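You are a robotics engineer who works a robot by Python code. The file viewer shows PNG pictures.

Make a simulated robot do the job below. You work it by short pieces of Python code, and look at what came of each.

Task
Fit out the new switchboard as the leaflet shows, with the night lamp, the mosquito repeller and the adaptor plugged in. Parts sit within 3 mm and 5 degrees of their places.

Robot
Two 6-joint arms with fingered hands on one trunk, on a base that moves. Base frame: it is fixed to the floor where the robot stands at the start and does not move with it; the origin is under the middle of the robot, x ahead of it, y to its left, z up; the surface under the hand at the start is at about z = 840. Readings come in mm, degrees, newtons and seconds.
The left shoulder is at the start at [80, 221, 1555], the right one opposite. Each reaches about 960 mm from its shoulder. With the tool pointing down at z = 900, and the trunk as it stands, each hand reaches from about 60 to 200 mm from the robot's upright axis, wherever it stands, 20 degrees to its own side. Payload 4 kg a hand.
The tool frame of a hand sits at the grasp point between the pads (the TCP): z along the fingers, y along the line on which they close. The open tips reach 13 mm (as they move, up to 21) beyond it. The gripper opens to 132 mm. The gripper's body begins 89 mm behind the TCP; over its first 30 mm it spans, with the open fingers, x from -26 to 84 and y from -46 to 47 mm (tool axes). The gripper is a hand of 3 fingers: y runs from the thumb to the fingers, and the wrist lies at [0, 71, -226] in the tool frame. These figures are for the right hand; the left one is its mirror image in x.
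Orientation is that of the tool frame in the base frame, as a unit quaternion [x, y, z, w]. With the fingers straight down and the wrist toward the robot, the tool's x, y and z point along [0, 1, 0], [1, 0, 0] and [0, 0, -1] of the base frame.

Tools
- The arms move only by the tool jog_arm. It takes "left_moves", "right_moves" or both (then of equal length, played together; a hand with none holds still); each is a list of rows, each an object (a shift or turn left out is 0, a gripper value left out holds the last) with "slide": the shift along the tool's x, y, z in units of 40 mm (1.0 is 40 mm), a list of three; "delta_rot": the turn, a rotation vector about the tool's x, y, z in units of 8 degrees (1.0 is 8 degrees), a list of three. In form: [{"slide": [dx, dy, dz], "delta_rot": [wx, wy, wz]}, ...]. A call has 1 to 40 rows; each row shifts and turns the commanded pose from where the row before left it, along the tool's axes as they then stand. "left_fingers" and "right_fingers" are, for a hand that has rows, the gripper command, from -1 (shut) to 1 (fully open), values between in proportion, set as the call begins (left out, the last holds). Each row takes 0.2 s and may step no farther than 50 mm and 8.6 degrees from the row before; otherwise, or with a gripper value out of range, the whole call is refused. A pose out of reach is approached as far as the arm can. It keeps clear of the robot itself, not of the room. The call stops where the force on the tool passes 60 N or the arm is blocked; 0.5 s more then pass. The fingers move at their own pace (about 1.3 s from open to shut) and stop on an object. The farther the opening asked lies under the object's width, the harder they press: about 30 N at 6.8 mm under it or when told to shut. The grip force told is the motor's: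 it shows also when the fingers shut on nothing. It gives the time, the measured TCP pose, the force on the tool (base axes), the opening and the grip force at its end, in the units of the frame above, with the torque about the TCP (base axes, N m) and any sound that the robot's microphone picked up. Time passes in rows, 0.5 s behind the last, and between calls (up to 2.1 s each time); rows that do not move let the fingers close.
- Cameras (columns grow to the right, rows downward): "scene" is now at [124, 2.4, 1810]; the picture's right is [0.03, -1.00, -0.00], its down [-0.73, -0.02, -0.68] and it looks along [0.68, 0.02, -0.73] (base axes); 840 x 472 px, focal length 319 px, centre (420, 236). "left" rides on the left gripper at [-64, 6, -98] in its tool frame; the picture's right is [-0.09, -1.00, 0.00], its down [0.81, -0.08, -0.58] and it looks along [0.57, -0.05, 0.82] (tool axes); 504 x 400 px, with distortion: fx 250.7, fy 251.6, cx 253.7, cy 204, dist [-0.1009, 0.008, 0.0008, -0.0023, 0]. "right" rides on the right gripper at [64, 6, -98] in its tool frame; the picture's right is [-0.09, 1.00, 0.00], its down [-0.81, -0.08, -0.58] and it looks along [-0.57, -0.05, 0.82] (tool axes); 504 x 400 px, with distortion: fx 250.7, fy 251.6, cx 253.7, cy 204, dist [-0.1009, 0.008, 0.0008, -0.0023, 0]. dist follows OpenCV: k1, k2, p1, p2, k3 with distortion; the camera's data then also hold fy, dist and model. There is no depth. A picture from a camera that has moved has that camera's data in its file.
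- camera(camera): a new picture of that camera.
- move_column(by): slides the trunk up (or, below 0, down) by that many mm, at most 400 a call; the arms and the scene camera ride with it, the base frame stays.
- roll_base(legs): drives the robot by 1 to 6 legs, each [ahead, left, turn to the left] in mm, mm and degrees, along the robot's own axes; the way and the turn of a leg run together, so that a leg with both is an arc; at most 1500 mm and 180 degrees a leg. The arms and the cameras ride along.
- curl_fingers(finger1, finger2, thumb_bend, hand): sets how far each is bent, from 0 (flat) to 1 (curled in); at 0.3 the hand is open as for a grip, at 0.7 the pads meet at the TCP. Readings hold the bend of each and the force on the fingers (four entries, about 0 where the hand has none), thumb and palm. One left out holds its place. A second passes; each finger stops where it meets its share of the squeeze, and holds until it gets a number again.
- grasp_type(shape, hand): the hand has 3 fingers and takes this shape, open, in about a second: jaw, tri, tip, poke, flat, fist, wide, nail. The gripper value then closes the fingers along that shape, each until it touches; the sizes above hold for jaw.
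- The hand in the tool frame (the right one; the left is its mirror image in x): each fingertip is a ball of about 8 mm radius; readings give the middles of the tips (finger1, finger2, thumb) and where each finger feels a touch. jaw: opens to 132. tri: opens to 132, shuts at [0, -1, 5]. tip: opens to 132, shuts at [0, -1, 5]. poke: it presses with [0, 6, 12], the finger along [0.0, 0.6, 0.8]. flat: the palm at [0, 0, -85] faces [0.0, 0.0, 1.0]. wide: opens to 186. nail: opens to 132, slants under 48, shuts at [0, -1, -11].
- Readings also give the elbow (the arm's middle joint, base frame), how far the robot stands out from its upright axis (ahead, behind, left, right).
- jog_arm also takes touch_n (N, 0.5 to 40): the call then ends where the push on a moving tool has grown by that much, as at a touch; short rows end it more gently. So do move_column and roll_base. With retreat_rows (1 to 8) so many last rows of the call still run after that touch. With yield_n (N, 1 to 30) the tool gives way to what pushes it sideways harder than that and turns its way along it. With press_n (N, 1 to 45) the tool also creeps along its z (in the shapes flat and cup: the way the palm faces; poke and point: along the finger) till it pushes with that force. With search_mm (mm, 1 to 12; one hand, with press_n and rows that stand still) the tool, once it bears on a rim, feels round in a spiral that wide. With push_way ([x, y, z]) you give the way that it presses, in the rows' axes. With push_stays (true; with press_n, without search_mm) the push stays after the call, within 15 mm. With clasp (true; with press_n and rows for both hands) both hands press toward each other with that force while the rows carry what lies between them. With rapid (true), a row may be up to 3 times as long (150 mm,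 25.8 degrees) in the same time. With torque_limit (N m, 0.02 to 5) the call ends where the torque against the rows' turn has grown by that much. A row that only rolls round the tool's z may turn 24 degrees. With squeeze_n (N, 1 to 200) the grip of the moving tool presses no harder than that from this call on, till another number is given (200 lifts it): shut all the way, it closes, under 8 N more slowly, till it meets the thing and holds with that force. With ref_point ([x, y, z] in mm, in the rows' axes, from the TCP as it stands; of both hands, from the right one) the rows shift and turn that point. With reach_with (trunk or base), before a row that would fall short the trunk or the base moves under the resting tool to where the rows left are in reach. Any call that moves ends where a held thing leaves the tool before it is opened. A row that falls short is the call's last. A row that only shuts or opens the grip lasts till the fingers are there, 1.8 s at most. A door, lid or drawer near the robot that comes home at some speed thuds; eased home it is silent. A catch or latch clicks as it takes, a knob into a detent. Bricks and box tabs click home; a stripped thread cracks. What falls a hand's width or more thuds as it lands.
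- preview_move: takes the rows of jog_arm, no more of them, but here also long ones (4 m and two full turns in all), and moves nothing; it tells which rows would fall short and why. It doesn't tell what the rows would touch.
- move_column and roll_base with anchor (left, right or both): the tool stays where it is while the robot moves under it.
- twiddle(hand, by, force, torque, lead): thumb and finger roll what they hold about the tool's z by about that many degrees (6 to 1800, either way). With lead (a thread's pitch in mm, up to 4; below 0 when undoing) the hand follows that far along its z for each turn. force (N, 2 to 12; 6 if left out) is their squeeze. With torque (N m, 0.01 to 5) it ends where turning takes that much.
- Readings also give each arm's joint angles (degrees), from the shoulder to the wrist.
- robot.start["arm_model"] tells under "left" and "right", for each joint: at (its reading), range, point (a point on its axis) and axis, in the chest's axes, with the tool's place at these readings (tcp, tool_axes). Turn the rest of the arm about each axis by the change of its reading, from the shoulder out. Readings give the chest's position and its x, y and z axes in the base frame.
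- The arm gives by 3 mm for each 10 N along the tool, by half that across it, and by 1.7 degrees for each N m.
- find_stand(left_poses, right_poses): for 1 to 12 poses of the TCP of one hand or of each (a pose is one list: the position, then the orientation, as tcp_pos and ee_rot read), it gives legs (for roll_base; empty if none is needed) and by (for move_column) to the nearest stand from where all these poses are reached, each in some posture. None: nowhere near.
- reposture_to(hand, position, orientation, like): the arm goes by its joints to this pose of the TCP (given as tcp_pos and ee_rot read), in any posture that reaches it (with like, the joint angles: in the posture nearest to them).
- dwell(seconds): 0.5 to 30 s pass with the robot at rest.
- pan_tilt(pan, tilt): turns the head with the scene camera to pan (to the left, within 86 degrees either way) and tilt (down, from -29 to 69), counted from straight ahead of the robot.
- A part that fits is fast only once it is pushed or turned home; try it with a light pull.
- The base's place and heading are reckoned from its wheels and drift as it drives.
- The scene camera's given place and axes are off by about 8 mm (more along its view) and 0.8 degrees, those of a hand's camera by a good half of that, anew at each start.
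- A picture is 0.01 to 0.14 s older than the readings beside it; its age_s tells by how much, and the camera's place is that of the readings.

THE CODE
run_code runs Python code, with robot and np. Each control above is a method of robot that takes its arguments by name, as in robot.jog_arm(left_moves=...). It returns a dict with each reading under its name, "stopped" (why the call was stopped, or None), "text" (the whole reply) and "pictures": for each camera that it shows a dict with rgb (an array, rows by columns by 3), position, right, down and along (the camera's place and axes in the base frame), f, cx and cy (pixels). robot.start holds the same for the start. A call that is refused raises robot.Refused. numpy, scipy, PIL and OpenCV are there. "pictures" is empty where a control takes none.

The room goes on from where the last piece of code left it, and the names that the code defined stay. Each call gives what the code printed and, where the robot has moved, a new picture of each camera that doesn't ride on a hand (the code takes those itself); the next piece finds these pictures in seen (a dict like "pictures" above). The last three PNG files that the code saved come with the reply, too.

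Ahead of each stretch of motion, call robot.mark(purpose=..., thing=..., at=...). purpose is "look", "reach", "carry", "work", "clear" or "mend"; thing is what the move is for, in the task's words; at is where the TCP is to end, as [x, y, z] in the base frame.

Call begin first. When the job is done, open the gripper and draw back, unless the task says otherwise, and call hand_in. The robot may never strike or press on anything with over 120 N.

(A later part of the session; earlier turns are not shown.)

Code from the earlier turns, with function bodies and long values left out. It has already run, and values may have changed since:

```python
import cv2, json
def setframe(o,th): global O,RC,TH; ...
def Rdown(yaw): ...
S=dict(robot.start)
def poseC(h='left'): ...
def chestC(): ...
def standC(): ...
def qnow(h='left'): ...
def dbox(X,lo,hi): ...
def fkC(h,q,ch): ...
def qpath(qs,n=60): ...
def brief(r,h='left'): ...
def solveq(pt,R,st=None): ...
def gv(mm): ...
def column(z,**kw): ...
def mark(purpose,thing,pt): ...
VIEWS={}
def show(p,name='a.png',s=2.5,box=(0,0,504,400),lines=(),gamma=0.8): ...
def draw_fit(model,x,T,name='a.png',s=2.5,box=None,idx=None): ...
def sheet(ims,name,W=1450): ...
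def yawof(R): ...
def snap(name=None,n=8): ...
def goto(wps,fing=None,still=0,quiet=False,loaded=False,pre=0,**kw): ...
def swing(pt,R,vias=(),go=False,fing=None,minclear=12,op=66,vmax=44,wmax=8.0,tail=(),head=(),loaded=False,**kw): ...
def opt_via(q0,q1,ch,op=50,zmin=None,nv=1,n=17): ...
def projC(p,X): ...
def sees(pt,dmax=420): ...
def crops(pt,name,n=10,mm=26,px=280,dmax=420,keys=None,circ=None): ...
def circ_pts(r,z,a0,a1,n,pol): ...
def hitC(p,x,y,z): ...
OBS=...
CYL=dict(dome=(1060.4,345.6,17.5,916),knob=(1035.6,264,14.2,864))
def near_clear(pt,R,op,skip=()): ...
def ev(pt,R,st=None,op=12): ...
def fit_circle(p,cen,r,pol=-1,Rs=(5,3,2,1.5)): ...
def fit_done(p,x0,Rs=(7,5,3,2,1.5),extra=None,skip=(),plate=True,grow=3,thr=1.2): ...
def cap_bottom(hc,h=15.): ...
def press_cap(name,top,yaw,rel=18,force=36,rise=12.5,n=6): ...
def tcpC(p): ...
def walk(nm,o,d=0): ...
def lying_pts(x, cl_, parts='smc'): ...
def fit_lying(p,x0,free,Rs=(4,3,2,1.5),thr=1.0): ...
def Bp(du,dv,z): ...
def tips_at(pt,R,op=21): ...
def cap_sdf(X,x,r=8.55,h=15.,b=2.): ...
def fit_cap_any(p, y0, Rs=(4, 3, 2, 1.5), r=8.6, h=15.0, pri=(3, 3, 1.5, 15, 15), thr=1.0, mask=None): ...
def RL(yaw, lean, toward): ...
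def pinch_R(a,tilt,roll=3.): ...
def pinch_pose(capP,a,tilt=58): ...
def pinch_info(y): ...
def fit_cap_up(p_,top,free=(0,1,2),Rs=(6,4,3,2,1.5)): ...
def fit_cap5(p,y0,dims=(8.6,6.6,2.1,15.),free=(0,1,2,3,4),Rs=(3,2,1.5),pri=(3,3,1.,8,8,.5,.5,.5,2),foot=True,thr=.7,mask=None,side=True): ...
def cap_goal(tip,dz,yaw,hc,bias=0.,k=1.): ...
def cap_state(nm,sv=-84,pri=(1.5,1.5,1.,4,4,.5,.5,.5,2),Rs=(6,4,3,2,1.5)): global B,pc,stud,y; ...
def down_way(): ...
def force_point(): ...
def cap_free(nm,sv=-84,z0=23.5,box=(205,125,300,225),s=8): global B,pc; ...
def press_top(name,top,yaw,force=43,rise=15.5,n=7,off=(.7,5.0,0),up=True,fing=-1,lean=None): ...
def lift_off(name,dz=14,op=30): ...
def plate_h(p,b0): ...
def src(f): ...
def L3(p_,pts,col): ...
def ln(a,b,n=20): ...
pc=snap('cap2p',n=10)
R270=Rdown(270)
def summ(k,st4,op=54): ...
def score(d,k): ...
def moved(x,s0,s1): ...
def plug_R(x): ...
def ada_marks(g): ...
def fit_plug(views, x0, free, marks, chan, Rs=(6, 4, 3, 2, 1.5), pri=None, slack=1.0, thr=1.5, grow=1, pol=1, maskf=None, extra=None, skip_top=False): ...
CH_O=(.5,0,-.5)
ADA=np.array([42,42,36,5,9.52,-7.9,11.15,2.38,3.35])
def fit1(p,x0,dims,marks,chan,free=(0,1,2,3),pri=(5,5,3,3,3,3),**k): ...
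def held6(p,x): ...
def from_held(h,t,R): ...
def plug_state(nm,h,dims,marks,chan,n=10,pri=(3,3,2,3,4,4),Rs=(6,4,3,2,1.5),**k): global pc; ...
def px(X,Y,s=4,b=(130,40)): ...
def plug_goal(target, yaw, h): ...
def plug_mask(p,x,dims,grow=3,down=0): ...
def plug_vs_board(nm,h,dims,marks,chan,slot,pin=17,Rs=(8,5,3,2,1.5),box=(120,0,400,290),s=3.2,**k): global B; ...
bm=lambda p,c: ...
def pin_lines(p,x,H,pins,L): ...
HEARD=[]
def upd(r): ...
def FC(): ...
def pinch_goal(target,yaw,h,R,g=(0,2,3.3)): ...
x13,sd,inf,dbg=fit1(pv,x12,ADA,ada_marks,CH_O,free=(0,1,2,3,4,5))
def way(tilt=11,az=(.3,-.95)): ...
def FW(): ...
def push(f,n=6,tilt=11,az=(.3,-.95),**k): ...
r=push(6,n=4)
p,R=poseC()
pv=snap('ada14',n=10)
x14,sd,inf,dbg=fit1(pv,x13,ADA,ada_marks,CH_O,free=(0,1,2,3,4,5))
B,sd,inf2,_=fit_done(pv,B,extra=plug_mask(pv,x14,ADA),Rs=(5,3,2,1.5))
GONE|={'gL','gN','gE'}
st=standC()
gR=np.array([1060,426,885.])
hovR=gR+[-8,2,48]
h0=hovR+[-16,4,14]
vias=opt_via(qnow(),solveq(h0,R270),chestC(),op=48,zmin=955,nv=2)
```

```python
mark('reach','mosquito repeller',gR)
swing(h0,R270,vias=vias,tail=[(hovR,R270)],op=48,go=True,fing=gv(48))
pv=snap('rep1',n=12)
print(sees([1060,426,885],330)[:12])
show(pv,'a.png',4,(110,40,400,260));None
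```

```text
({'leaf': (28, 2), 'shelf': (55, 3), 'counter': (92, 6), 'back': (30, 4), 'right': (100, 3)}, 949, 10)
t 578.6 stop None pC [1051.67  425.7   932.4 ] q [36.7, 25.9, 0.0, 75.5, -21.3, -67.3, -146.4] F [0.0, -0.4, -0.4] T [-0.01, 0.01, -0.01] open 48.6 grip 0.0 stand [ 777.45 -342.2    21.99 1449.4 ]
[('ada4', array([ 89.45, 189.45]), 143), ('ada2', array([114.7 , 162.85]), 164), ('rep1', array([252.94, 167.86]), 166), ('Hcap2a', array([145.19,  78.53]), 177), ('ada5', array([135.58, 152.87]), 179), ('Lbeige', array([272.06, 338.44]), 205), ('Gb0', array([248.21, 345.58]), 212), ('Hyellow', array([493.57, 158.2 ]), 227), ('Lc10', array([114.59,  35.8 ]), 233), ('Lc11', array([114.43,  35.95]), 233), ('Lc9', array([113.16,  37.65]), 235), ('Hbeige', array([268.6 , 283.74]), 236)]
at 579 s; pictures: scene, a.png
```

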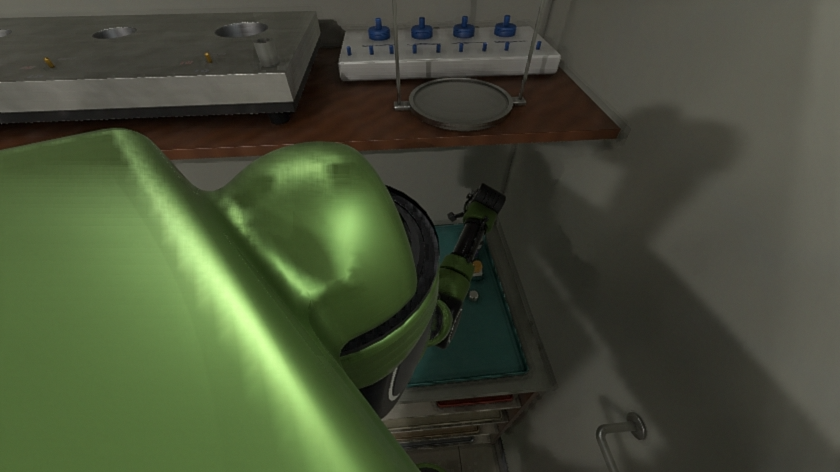

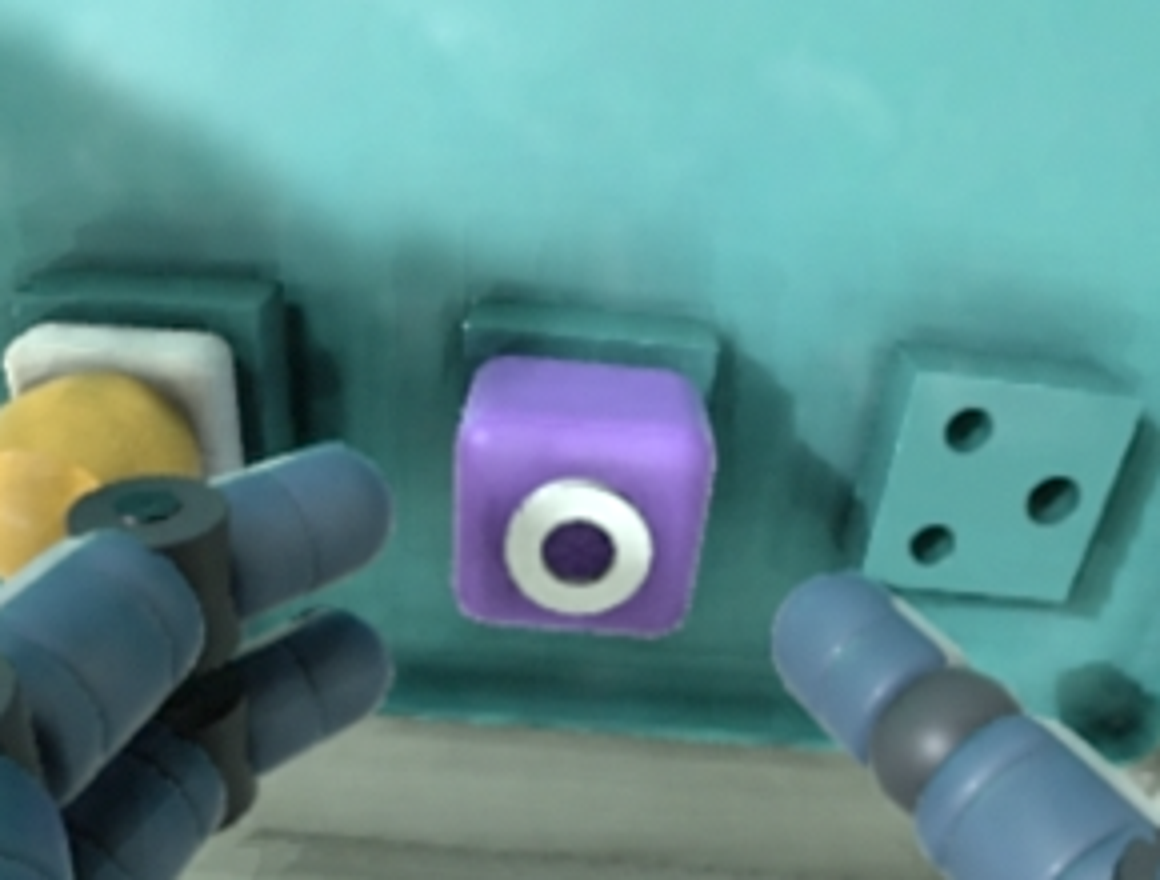

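```python
CH_P=(.5,-1,.5)
def rep_marks(g): return [((g[0],g[1],g[2]),g[3],-1),((g[0],g[1],g[2]+g[5]),g[4],1)]
crops([1060,426,885],'b.png',n=12,mm=34,px=235,dmax=300)
xr,sd,inf,dbg=fit_plug([pv],[1060.5,426,895,0,0,0,37,39.5,33,5,0,0,2,11,5.5,.3],[0,1,3,6,7,8,10,11,13,14],rep_marks,CH_P,Rs=(8,6,4,3,2,1.5));print(xr,sd,inf)
sheet(draw_fit(*dbg,None,s=7),'a.png')
```

```text
[1060.21  426.83  895.      0.17    0.      0.     36.72   39.67   35.75
    5.     -0.03    0.09    2.     11.56    5.37    0.3 ] [0.12 0.04 0.23 0.24 0.1  0.71 0.14 0.08 0.08 0.06] {'n': 108, 'N': 108, 'mad': 0.09, 'inl': 0.99}
at 579 s; pictures: b.png, a.png
```

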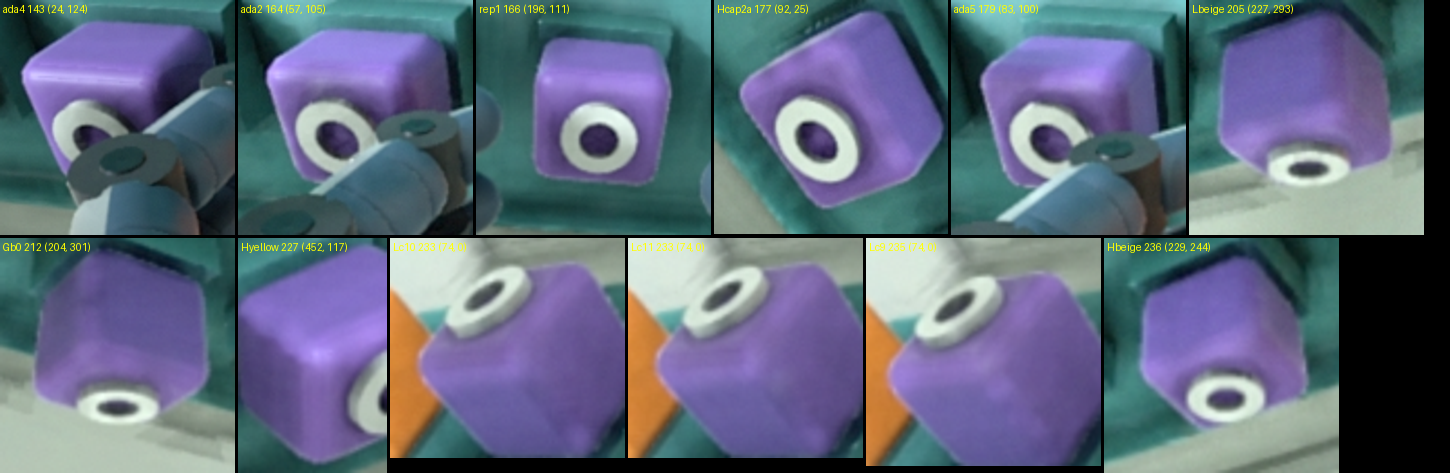

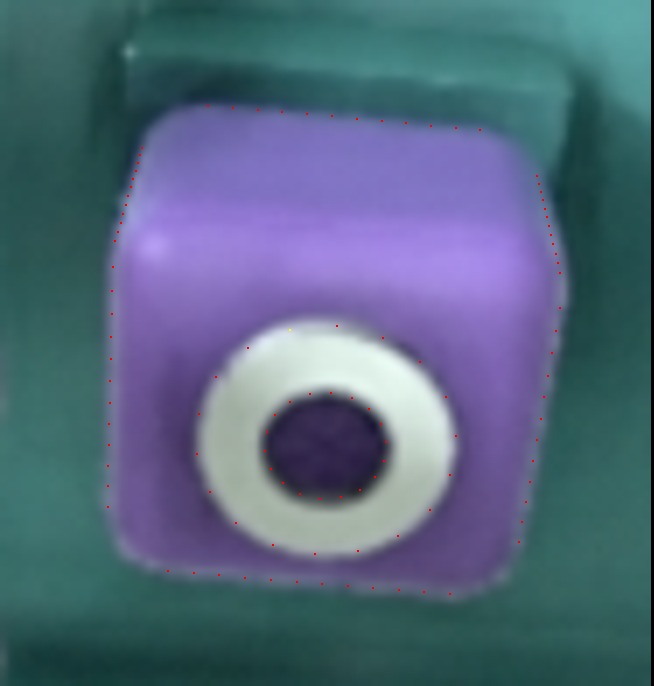

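```python
def rep_marks(g): return [((0,0,g[0]+g[3]),g[2],1)]
def rep_extra(cl,x):
    h,ro=x[10],x[11];az=np.degrees(np.arctan2(cl[1],cl[0]));el=np.degrees(np.arctan2(cl[2],np.hypot(cl[0],cl[1])))
    return [circ_pts(ro,0,az-70,az+70,12,-1)]+([circ_pts(ro,h,az+100,az+260,14,-1)] if el>42 else [])
vs=[VIEWS[k] for k in('rep1','Hcap2a','ada2','Hbeige','Lbeige','ada5')]
xr,sd,inf,dbg=fit_plug(vs,[1060.2,426.5,895,0,0,0,36.7,39.7,34,5,3,11.3,5.4,.2],[0,1,2,3,6,7,8,9,10,11,12],rep_marks,CH_P,Rs=(8,6,4,3,2,1.5),extra=rep_extra,slack=1.5);print(xr,sd,inf,dbg[1][11:].reshape(-1,3))
sheet(draw_fit(*dbg,None,s=4.5),'a.png')
```

```text
[1058.96  426.68  896.96    0.12    0.      0.     38.18   39.63   33.65
    6.88    2.36   11.05    5.38    0.2 ] [0.59 0.39 0.66 0.13 0.25 0.22 0.21 0.22 0.1  0.07 0.05] {'n': 533, 'N': 668, 'mad': 0.13, 'inl': 0.97} [[ 0.1   0.14  0.07]
 [-1.14  0.42 -0.03]
 [-0.08  0.36 -0.75]
 [-0.51 -0.02  0.73]
 [ 0.87 -1.06 -1.01]
 [ 0.76  0.15  0.99]]
at 579 s; pictures: a.png
```

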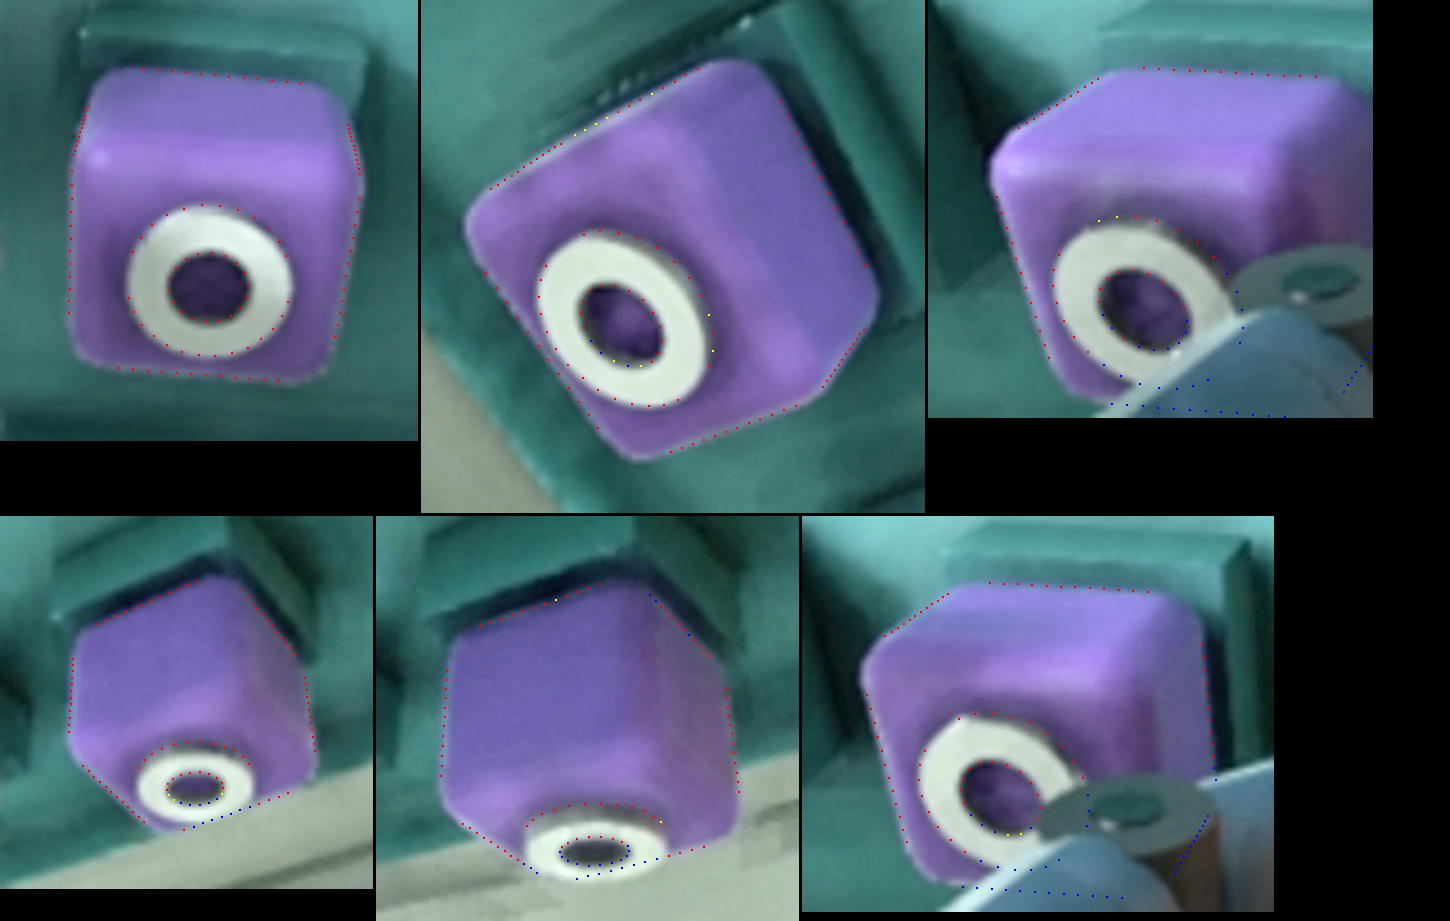

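```python
REP=np.array([38.15,39.65,33.8,6.8,2.4,11.05,5.38,.2]);KR=dict(extra=rep_extra)
xr,sd,inf,dbg=fit1(pv,[1059.1,426.8,897,.1,0,0],REP,rep_marks,CH_P,**KR);print(xr,sd,inf)
RA=Rdown(270+xr[3]);gR=xr[:3]-RA@[.6,0.3,-12];mark('reach','mosquito repeller',gR)
goto([(gR+[0,0,38],RA,1),(gR+[0,0,27],None,1)])
pv=snap('rep2',n=10);xr,sd,inf,dbg=fit1(pv,xr,REP,rep_marks,CH_P,**KR);p,R=poseC();print(xr,inf,'in tool',R.T@(xr[:3]-p),yawof(R))
gR=xr[:3]-R@[.6,0.3,-12]
r=goto([(gR+[0,0,12],None,1),(gR,None,2)],touch_n=4)
pv=snap('rep3',n=8);x3,sd,inf,dbg=fit1(pv,xr,REP,rep_marks,CH_P,**KR);p,R=poseC();print(x3,inf,'in tool',R.T@(x3[:3]-p),S['left_finger forces'])
sheet(draw_fit(*dbg,None,s=3,box=(120,60,380,300)),'a.png')
```

```text
[1059.17  426.83  896.83    0.21    0.      0.  ] [0.1  0.03 0.19 0.25] {'n': 116, 'N': 116, 'mad': 0.11, 'inl': 1.0}
t 579.5 stop None pC [1059.19  424.35  911.7 ] q [36.1, 26.2, 0.0, 71.3, -22.3, -63.9, -144.2] F [-0.1, 0.5, -0.1] T [-0.01, -0.03, 0.02] open 48.6 grip 0.0 stand [ 777.45 -342.2    21.99 1449.4 ]
[1059.66  425.96  895.67   -0.02    0.      0.  ] {'n': 116, 'N': 116, 'mad': 0.18, 'inl': 0.96} in tool [ 0.9  -0.41 14.97] 269.94178462867194
t 581.0 stop None pC [1056.91  427.55  883.7 ] q [36.3, 26.5, 0.0, 66.3, -23.2, -59.5, -142.3] F [0.5, -0.5, 0.2] T [0.02, -0.02, 0.02] open 48.6 grip 0.1 stand [ 777.45 -342.2    21.99 1449.4 ]
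[1058.98  426.4   895.6     0.02    0.      0.  ] {'n': 109, 'N': 116, 'mad': 0.14, 'inl': 0.94} in tool [  2.23   1.14 -12.52] [0.0, 0.0, 0.0, 0.1, 0.1, 0.1]
at 581 s; pictures: scene, a.png
```

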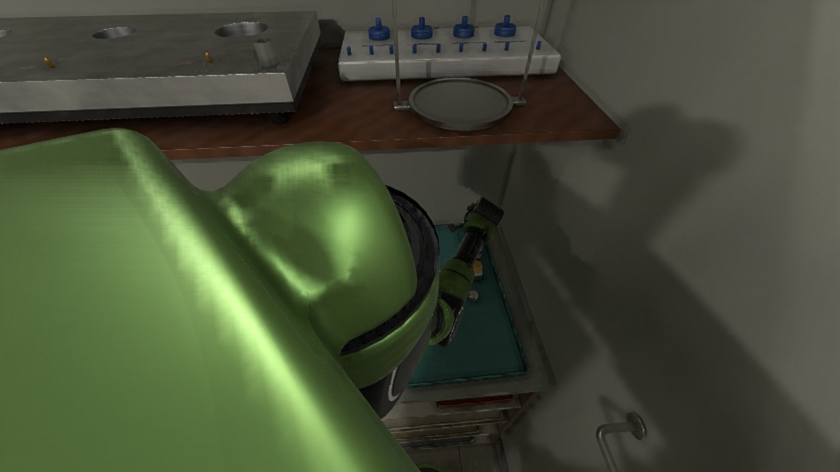

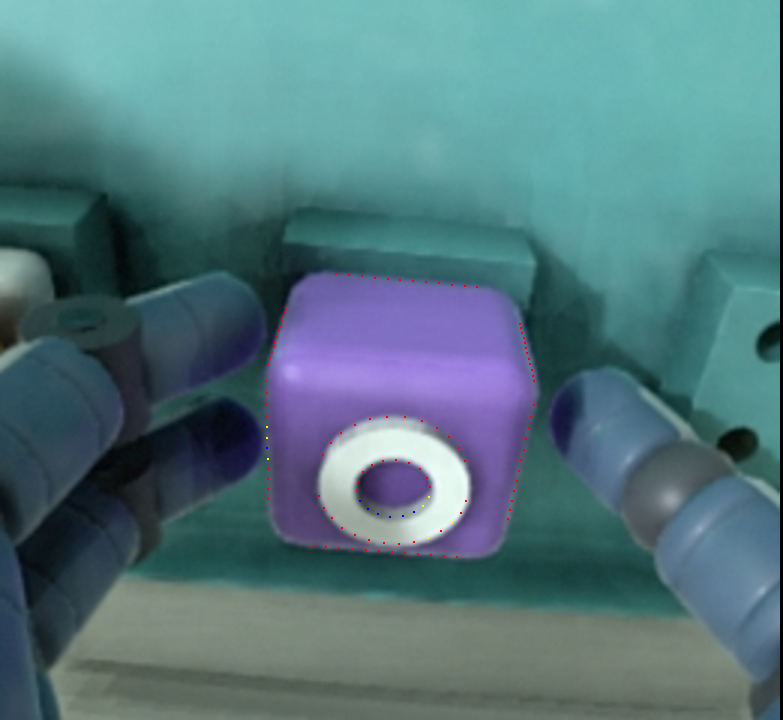

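```python
h0=held6(pv,x3)
r=upd(robot.jog_arm(left_moves=[dict(slide=[1.6/40,0.3/40,0])],left_fingers=gv(44)))
r=upd(robot.jog_arm(left_moves=[dict(slide=[0,0,0])]*3,left_fingers=-1,squeeze_n=22));brief(r);print(S['left_fingertips'],S['left_touch'])
def pm(p,c):  # blue fingers, but not the purple body
    a=cv2.GaussianBlur(p['rgb'],(0,0),.8);m=((a[...,2]>a[...,1]*1.06)&(a[...,2]>a[...,0]*1.12)&(a[...,1]>a[...,0]*1.05)).astype(np.uint8)
    return cv2.dilate(m,np.ones((3,3),np.uint8))
h0[0]-=1.5
x4,hR,dbg=plug_state('rep4',h0,REP,rep_marks,CH_P,maskf=pm,**KR)
sheet(draw_fit(*dbg,None,s=3.5,box=(150,100,350,280)),'a.png')
```

```text
t 582.9 stop None pC [1059.    426.76  882.7 ] q [36.1, 26.7, 0.0, 66.0, -23.3, -59.5, -142.1] F [-0.3, -0.4, -0.8] T [0.01, 0.02, -0.01] open 36.1 grip 22.5 stand [ 777.45 -342.2    21.99 1449.4 ]
[[-12.4, 27.4, 4.7], [11.3, 26.8, 5.0], [-0.2, -23.7, 3.1]] [[-12.1, 21.1, 5.0], [11.4, 21.7, 4.4], [0.1, -18.4, 2.2]]
plug [1060.89  426.46  898.19    1.03    1.62   -0.71] sd [0.19 0.07 0.25 0.63 0.51 0.28] {'n': 41, 'N': 116, 'mad': 0.15, 'inl': 0.95} 
 held [  0.68   1.35 -14.28   1.7    0.69  -1.11] [10.6, 11.5, 0.0, 0.1, 21.7, 0.0] [-0.3, -0.4, -0.8]
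at 583 s; pictures: scene, a.png
```

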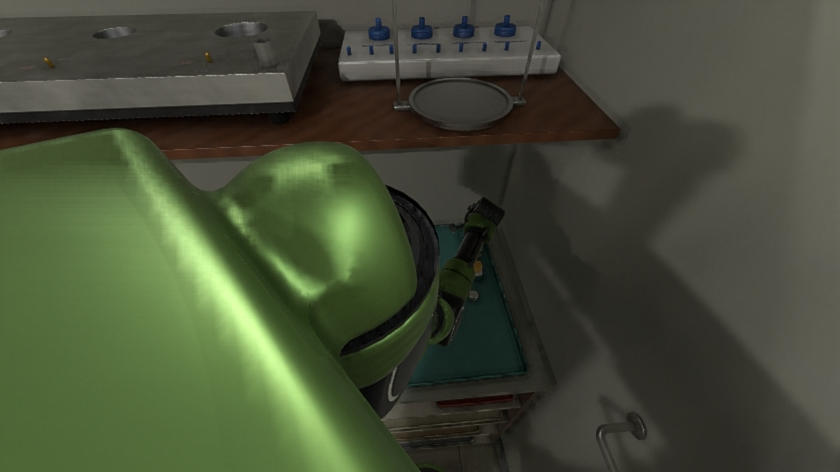

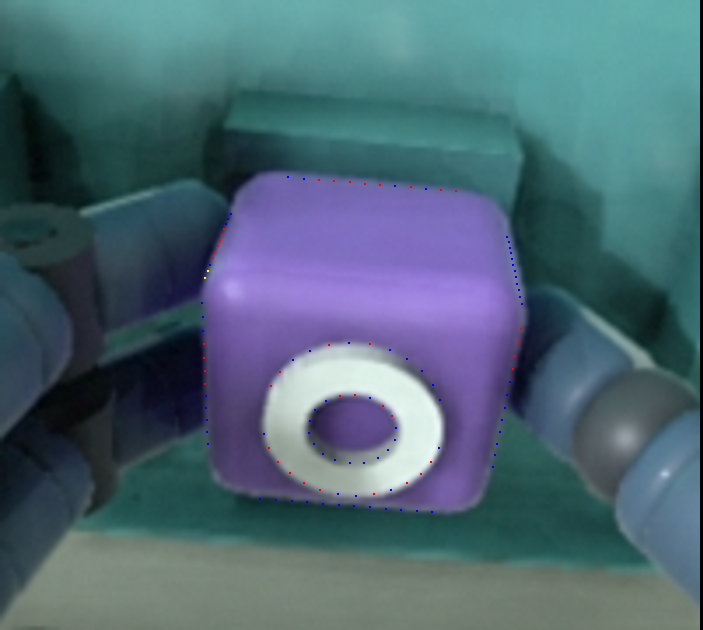

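```python
def rep_marks(g): return []
def rep_extra(cl,x):
    h,ro,ri=x[10:13];az=np.degrees(np.arctan2(cl[1],cl[0]));el=np.degrees(np.arctan2(cl[2],np.hypot(cl[0],cl[1])))
    return [circ_pts(ro,0,az-70,az+70,12,-1),circ_pts(ri,h,az-65,az+65,9,1)]+([circ_pts(ro,h,az+100,az+260,14,-1),circ_pts(ri,0,az+120,az+240,8,1)] if el>42 else [])
KR=dict(extra=rep_extra);nom=lambda p,c:np.zeros((400,504),np.uint8)
vs=[VIEWS[k] for k in('rep1','rep2','rep3','Hcap2a','ada2','Hbeige','Lbeige')]
xr,sd,inf,dbg=fit_plug(vs,np.r_[1059,426.5,896.5,0,0,0,REP],[0,1,2,3,6,7,8,9,10,11,12],rep_marks,CH_P,Rs=(5,4,3,2,1.5),extra=rep_extra,slack=1.5,grow=0);print(xr,sd,inf)
REP=xr[6:].copy()
x4,hR,dbg=plug_state('rep4',hR,REP,rep_marks,CH_P,maskf=nom,**KR)
sheet(draw_fit(*dbg,None,s=3.5,box=(150,100,350,280)),'a.png')
```

```text
[1059.01  426.49  896.37    0.08    0.      0.     38.2    39.53   33.56
    6.71    2.95   10.95    5.7     0.2 ] [0.53 0.32 0.58 0.11 0.25 0.21 0.19 0.22 0.11 0.06 0.05] {'n': 679, 'N': 761, 'mad': 0.14, 'inl': 0.98}
plug [1061.    426.36  897.89   -0.14    1.84    0.42] sd [0.09 0.04 0.11 0.26 0.22 0.16] {'n': 110, 'N': 115, 'mad': 0.14, 'inl': 0.95} 
 held [  0.79   1.44 -13.99   1.92  -0.45   0.06] [10.6, 11.5, 0.0, 0.1, 21.7, 0.0] [-0.3, -0.4, -0.8]
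at 583 s; pictures: a.png
```

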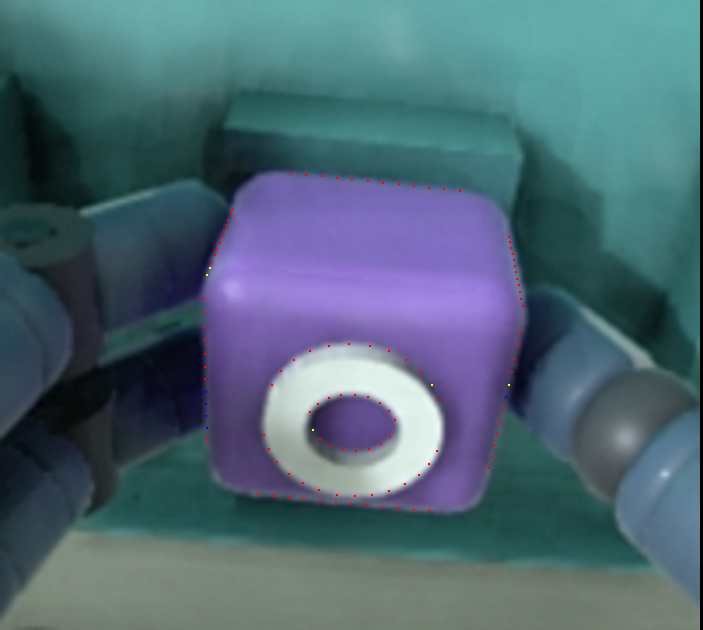

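```python
mark('carry','mosquito repeller',Bp(-70,-22.5,31))
column(1538)
x5,hR,dbg=plug_state('rep5',hR,REP,rep_marks,CH_P,maskf=nom,**KR)
sheet(draw_fit(*dbg,None,s=4,box=(130,40,380,280)),'a.png')
pS,RS=plug_goal(Bp(-70,-22.55,11+REP[2]),90+B[3],hR);print(pS,yawof(RS))
for dz in (-6,0,18,30,45): print(dz,ev(pS+[0,0,dz],RS,op=36))
```

```text
t 584.6 stop None pC [1059.33  428.02  972.6 ] q [36.2, 26.7, 0.0, 66.0, -23.3, -59.4, -142.1] F [0.4, 0.2, -0.2] T [0.04, -0.01, -0.01] open 36.5 grip 22.4 stand [ 777.45 -342.2    21.99 1537.7 ]
plug [1059.69  427.08  984.64    0.18    2.19    0.66] sd [0.09 0.04 0.11 0.28 0.23 0.17] {'n': 114, 'N': 115, 'mad': 0.22, 'inl': 0.99} 
 held [  0.95   1.42 -13.73   2.27  -0.78  -0.14] [10.6, 11.3, 0.0, 0.1, 21.9, 0.0] [0.4, 0.2, -0.2]
[395.5  390.67 913.84] 359.9207114888445
-6 ([99.9, 40.0, 0.0, 32.1, -38.2, -56.0, -104.2], 7.1, {'leaf': 36, 'back': 147, 'shelf': 74, 'right': 386})
0 ([99.9, 39.0, 0.0, 35.0, -37.5, -57.5, -105.6], 7.1, {'leaf': 36, 'back': 147, 'shelf': 80, 'right': 385})
18 ([99.9, 36.9, 0.0, 41.9, -35.8, -61.4, -109.0], 7.1, {'leaf': 39, 'back': 147, 'shelf': 92, 'right': 384})
30 ([99.9, 36.0, 0.0, 45.7, -34.9, -63.6, -110.8], 7.1, {'leaf': 42, 'back': 147, 'shelf': 97, 'right': 384})
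45 ([99.9, 35.1, 0.0, 49.8, -34.1, -66.3, -112.8], 7.1, {'leaf': 46, 'back': 147, 'shelf': 102, 'right': 383})
at 585 s; pictures: scene, a.png
```

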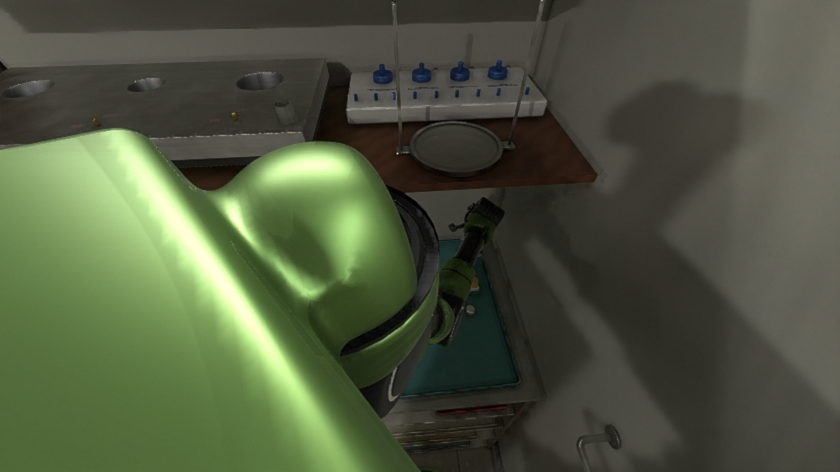

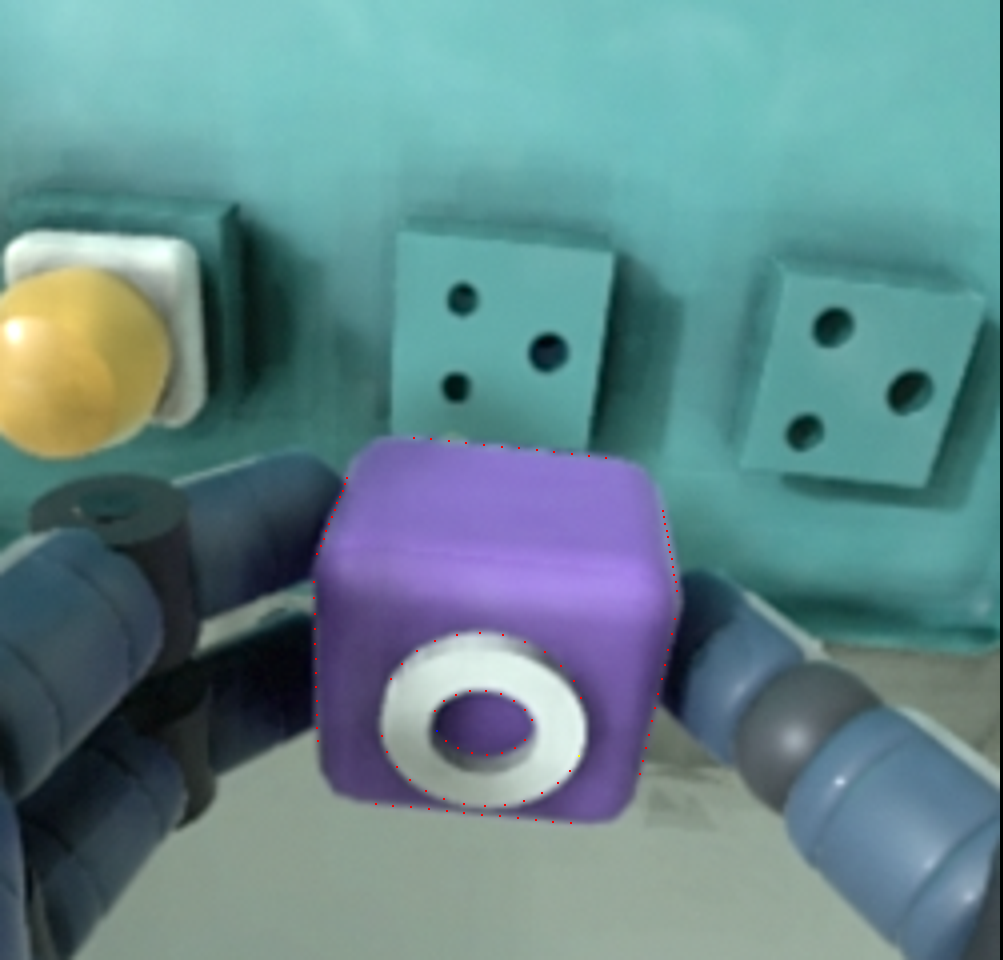

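```python
P_={nm:hitC(pc,*px(*q),861.8) for nm,q in dict(L=(462,299),N=(456,387),E=(548,352),c1=(397,232),c2=(614,251),l=(391,420),r=(589,440)).items()}
c0=np.r_[(P_['L'][0]+P_['N'][0])/2,(P_['c1'][1]+P_['c2'][1]+P_['l'][1]+P_['r'][1])/4,861.8];print(c0,{k:(v-c0)[:2].round(1) for k,v in P_.items()})
OBS.pop('rep',None);a=Bp(-70,45,0);OBS['adaB']=([a[0]-21,a[1]-21,890],[a[0]+21,a[1]+21,931.5])
for nm_,sv_ in (('capN',-84),('capF',84)): a=Bp(0,sv_,0);CYL[nm_]=(a[0],a[1],8.6,908.5)
a=Bp(0,45,0);CYL['spin']=(a[0],a[1],3.2,907)
def path_near(Q,op,body=None,skip=()):
    w={}
    for q in Q:
        p_,R_=fkC('left',q,chestC());d=near_clear(p_,R_,op,skip)
        if body is not None:
            X=body@R_.T+p_
            for k,(a,b) in OBS.items(): d['body-'+k]=float(dbox(X,a,b).min())
            for k,(u,v,rr,zt) in CYL.items(): d['body-'+k]=float(np.hypot(np.maximum(np.hypot(X[:,0]-u,X[:,1]-v)-rr,0),np.maximum(X[:,2]-zt,0)).min())
        for k,v in d.items(): w[k]=min(w.get(k,1e9),v)
    return {k:round(v) for k,v in w.items() if v<30}
bodyR=np.array([[x,y,z] for x in(-19,0,19) for y in(-20,0,20) for z in(-14,20)]+[[x,y,37] for x in(-12,12) for y in(-15,12)],float)
p,R=poseC();hv=pS+[14,0,50]
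vias=opt_via(qnow(),solveq(hv,RS),chestC(),op=36,zmin=962,nv=2)
print(path_near(qpath([qnow()]+vias+[solveq(hv,RS)]),36,bodyR))
swing(hv,RS,vias=vias,tail=[(pS+[2,0,38],RS),(pS+[0,0,27],RS)],op=36)
```

```text
[1059.06  426.82  861.8 ] {'L': array([-9.5, -8.1]), 'N': array([ 9.5, -8.1]), 'E': array([-0.1, 10.8]), 'c1': array([-21.8, -22. ]), 'c2': array([-22.2,  21.7]), 'l': array([ 18.4, -21.9]), 'r': array([18.9, 22.2])}
{'adaB': 25, 'body-adaB': 13, 'body-spin': 20}
({'leaf': (44, 2), 'shelf': (35, 3), 'counter': (103, 6), 'back': (38, 6), 'right': (69, 3)}, 962, 8)
18 [[1056, 427, 973], [946, 468, 968], [833, 490, 963], [718, 493, 962], [605, 477, 962], [499, 441, 962]] every row is in reach
at 585 s; pictures: scene
```

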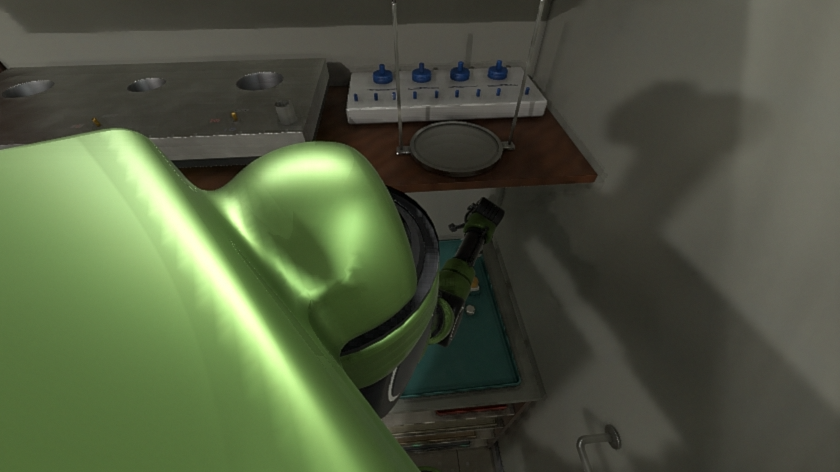

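```python
hv=pS+[18,0,56]
vias=opt_via(qnow(),solveq(hv,RS),chestC(),op=36,zmin=969,nv=2)
print(path_near(qpath([qnow()]+vias+[solveq(hv,RS)]),36,bodyR))
mark('carry','mosquito repeller',pS)
swing(hv,RS,vias=vias,tail=[(pS+[2,0,40],RS),(pS+[0,0,27],RS)],op=36,go=True)
def ada_mask(p):
    x=np.r_[Bp(-70,45.3,46.5),90+B[3],0,0];return plug_mask(p,x,ADA)
def plug_vs_board(nm,h,dims,marks,chan,slot,pin=17,Rs=(8,5,3,2,1.5),box=(120,0,400,290),s=3.2,occ=(),**k):
    global B
    x,h1,dbg=plug_state(nm,h,dims,marks,chan,**k);m=plug_mask(pc,x,dims)
    for f in occ: m=m|f(pc)
    B,sd,inf,dbg2=fit_done(pc,B,extra=m,Rs=Rs);print('board',B,sd,inf)
    M=plug_R(x);face=Bp(*slot,11);bot=x[:3]+M@[0,0,-dims[2]];tip=bot+M@[0,0,-pin]
    print('bottom-face',bot-face,'pins-face',tip-face,'yaw err',round(x[3]-90-B[3],2),'tilt',x[4:6])
    sheet(draw_fit(*dbg,None,s=s*.75,box=box)+draw_fit(*dbg2,None,s=1.4,box=(0,0,504,330)),'a.png');return x,h1
x6,hR=plug_vs_board('rep6',hR,REP,rep_marks,CH_P,(-70,-22.55),maskf=nom,occ=[ada_mask],**KR)
```

```text
{'body-adaB': 19, 'body-spin': 27}
({'leaf': (45, 2), 'shelf': (35, 3), 'counter': (110, 6), 'back': (41, 6), 'right': (69, 3)}, 969, 8)
t 588.7 stop None pC [395.04 390.29 944.9 ] q [100.5, 35.3, 0.0, 47.5, -34.7, -63.9, -112.1] F [0.3, -0.5, -1.4] T [0.0, 0.01, 0.03] open 36.2 grip 21.9 stand [ 777.45 -342.2    21.99 1539.2 ]
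plug [395.17 390.78 958.08  89.03   0.83  -0.53] sd [0.04 0.09 0.11 0.31 0.17 0.22] {'n': 105, 'N': 115, 'mad': 0.17, 'inl': 0.96} 
 held [  1.05   0.92 -13.75   1.52  -0.03   0.62] [10.4, 10.9, 0.0, 0.1, 21.4, 0.1] [0.3, -0.5, -1.4]
board [466.17 413.4  883.76  -0.01] [0.08 0.05 0.09 0.04] {'n': 154, 'N': 266, 'mad': 0.27, 'inl': 0.96}
bottom-face [-0.68  0.41 29.76] pins-face [-0.52  0.66 12.76] yaw err -0.96 tilt [ 0.83 -0.53]
at 589 s; pictures: scene, a.png
```

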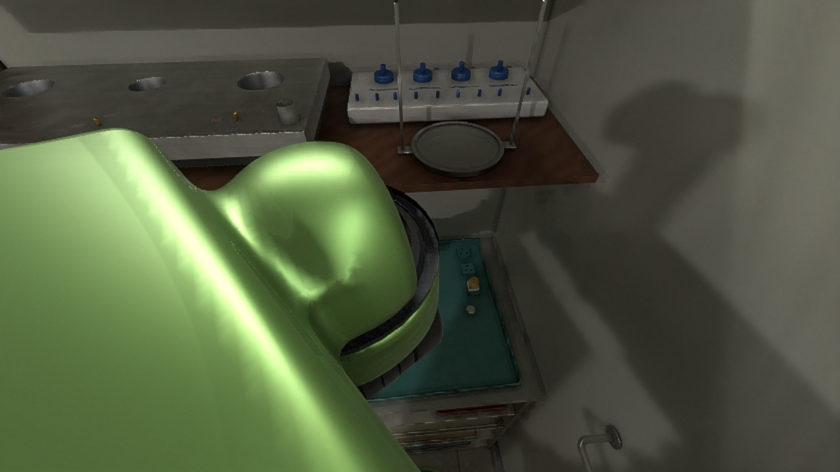

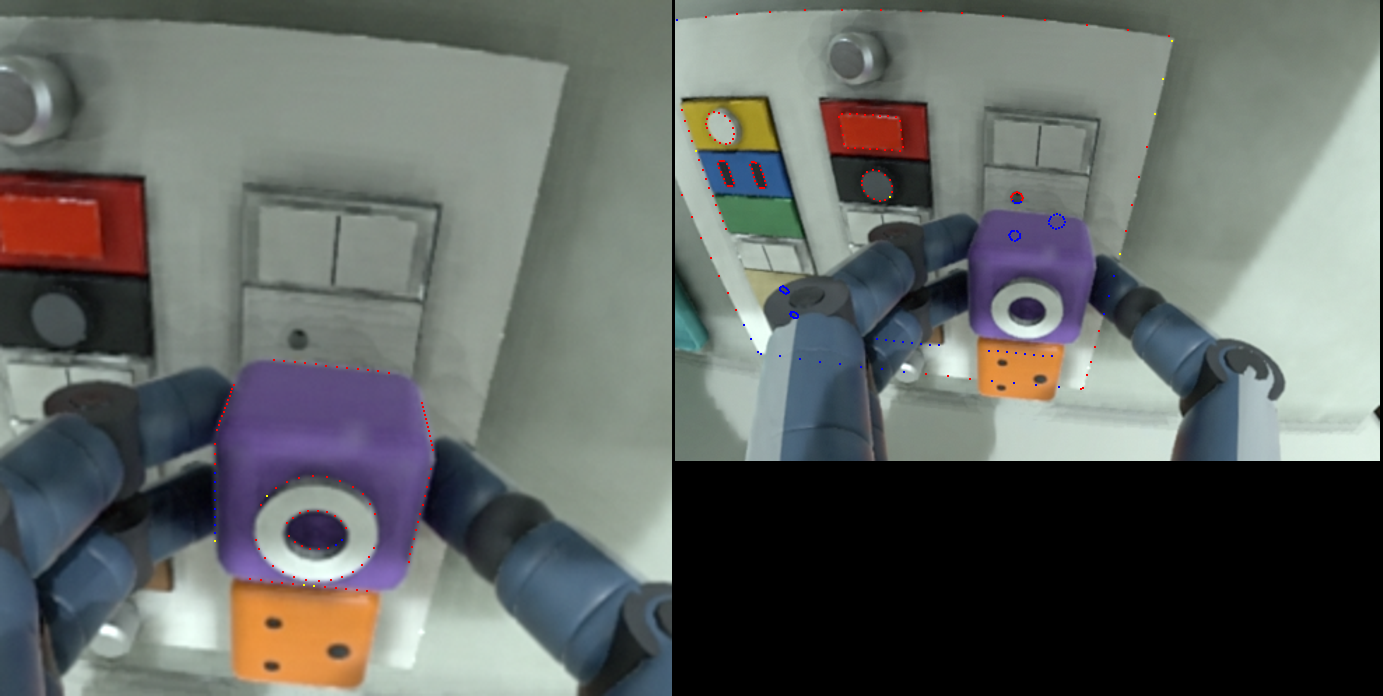

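```python
hRm=hR.copy();hRm[4]=-.35;hRm[5]=.3
pS,RS=plug_goal(Bp(-70,-22.55,11+REP[2]),90+B[3],hRm)
goto([(pS+[0,0,24],RS,1),(pS+[0,0,20],None,1)])
x7,hR=plug_vs_board('rep7',hRm,REP,rep_marks,CH_P,(-70,-22.55),maskf=nom,occ=[ada_mask],Rs=(5,3,2,1.5),**KR)
show(pc,'b.png',14,(222,120,276,165),lines=pin_lines(pc,x7,REP[2],[(-9.5,-8,2.4)],15.5),gamma=.6);print(fit_circle(pc,Bp(-62.05,-32.1,11.1),2.6)[0][:2]-Bp(-62.05,-32.1,11.1)[:2])
```

```text
t 590.2 stop None pC [396.7  389.24 933.6 ] q [100.1, 36.1, 0.0, 44.3, -36.4, -63.0, -109.3] F [-0.3, 0.0, 0.0] T [-0.01, 0.03, -0.01] open 36.2 grip 22.4 stand [ 777.45 -342.2    21.99 1539.2 ]
plug [396.23 390.16 946.59  90.4    0.29   0.36] sd [0.04 0.09 0.11 0.33 0.16 0.23] {'n': 101, 'N': 115, 'mad': 0.15, 'inl': 0.96} 
 held [  1.05   0.95 -13.73   1.93  -0.06   0.24] [10.4, 11.0, 0.0, 0.1, 21.3, 0.1] [-0.3, 0.0, 0.0]
board [465.11 413.06 882.54   0.04] [0.08 0.05 0.09 0.03] {'n': 136, 'N': 266, 'mad': 0.21, 'inl': 0.98}
bottom-face [ 0.89 -0.13 19.5 ] pins-face [ 0.78 -0.05  2.5 ] yaw err 0.36 tilt [0.29 0.36]
[ 0.69 -1.33]
at 590 s; pictures: scene, a.png, b.png
```

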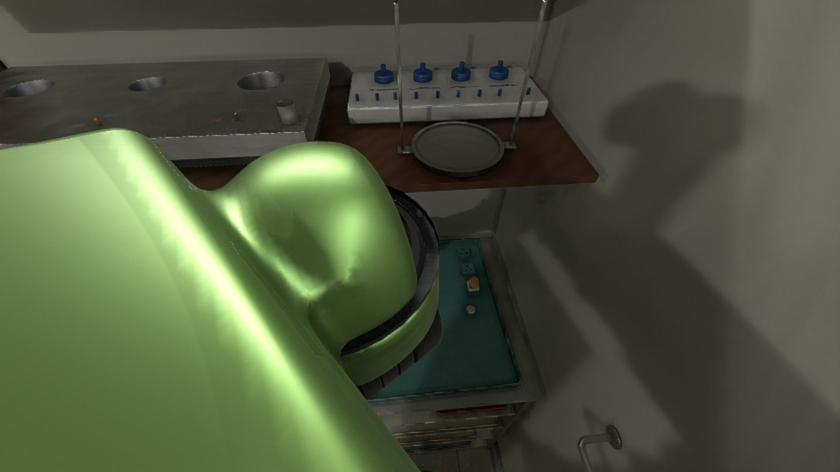

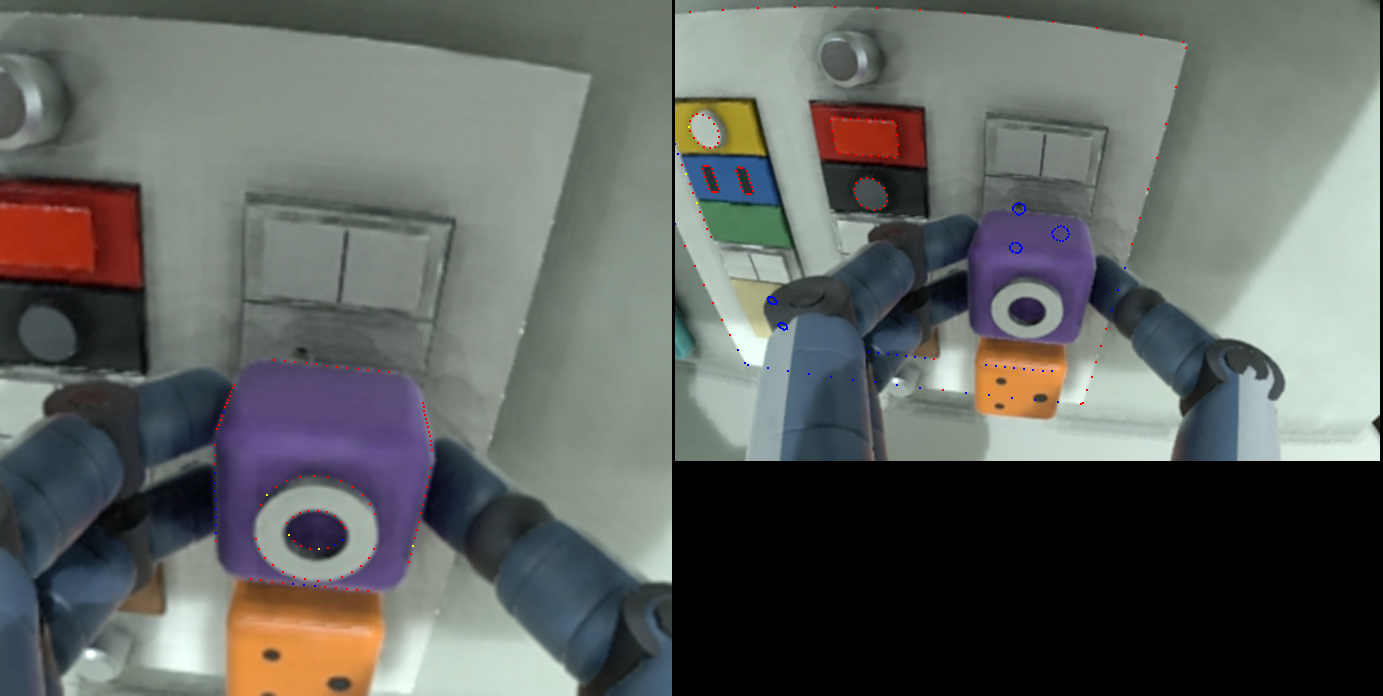

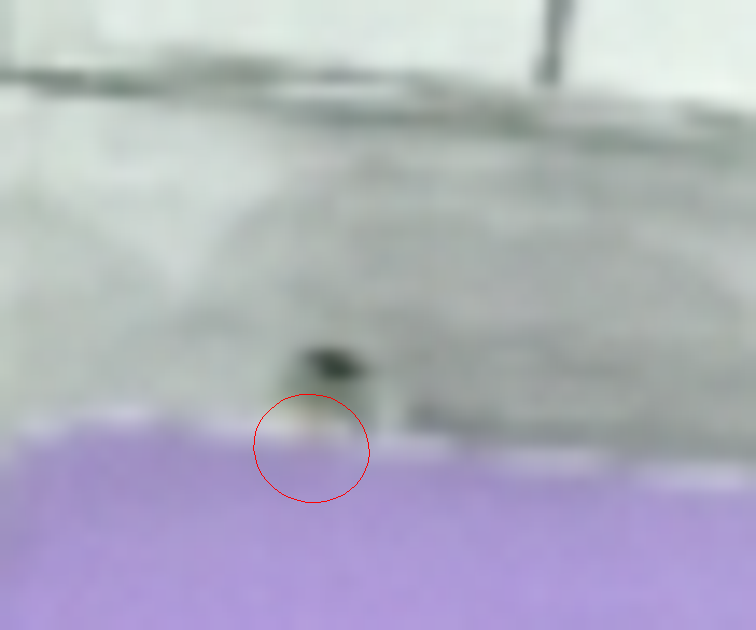

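```python
p,R=poseC();d=np.array([-.8,0,0]);mark('work','mosquito repeller',p+d-[0,0,19.5])
r=goto([(p+d-[0,0,1],None,1),(p+d-[0,0,20],None,8)],touch_n=6);print(FW())
x8,hR=plug_vs_board('rep8',hR,REP,rep_marks,CH_P,(-70,-22.55),maskf=nom,occ=[ada_mask],Rs=(5,3,2,1.5),**KR)
```

```text
t 592.5 stop stopped in row 9 (left hand): the force on the tool changed by as much as was asked; the commanded pose now lies on the row's line, as far along as the tool got pC [395.52 389.92 921.9 ] q [100.1, 37.5, 0.0, 39.6, -37.4, -60.3, -107.3] F [0.6, -0.9, 1.3] T [-0.01, -0.01, -0.07] open 35.6 grip 21.8 stand [ 777.45 -342.2    21.99 1539.1 ]
  >> stopped in row 9 (left hand): the force on the tool changed by as much as was asked; the commanded pose now lies on the row's line, as far along as the tool got
[ 1.1 -0.3  1.3]
plug [393.19 393.01 934.77  89.79  -0.88  -2.36] sd [0.04 0.11 0.14 0.31 0.17 0.27] {'n': 89, 'N': 115, 'mad': 0.23, 'inl': 0.97} 
 held [  1.38  -1.   -13.77  -0.69  -1.24   0.66] [10.9, 10.4, 0.1, 0.1, 20.4, 0.0] [0.6, -0.9, 1.3]
board [464.91 415.29 883.37  -0.06] [0.09 0.05 0.08 0.04] {'n': 119, 'N': 266, 'mad': 0.22, 'inl': 0.94}
bottom-face [-0.32 -0.32  6.87] pins-face [  0.38  -0.58 -10.11] yaw err -0.14 tilt [-0.88 -2.36]
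at 592 s; pictures: scene, a.png
```

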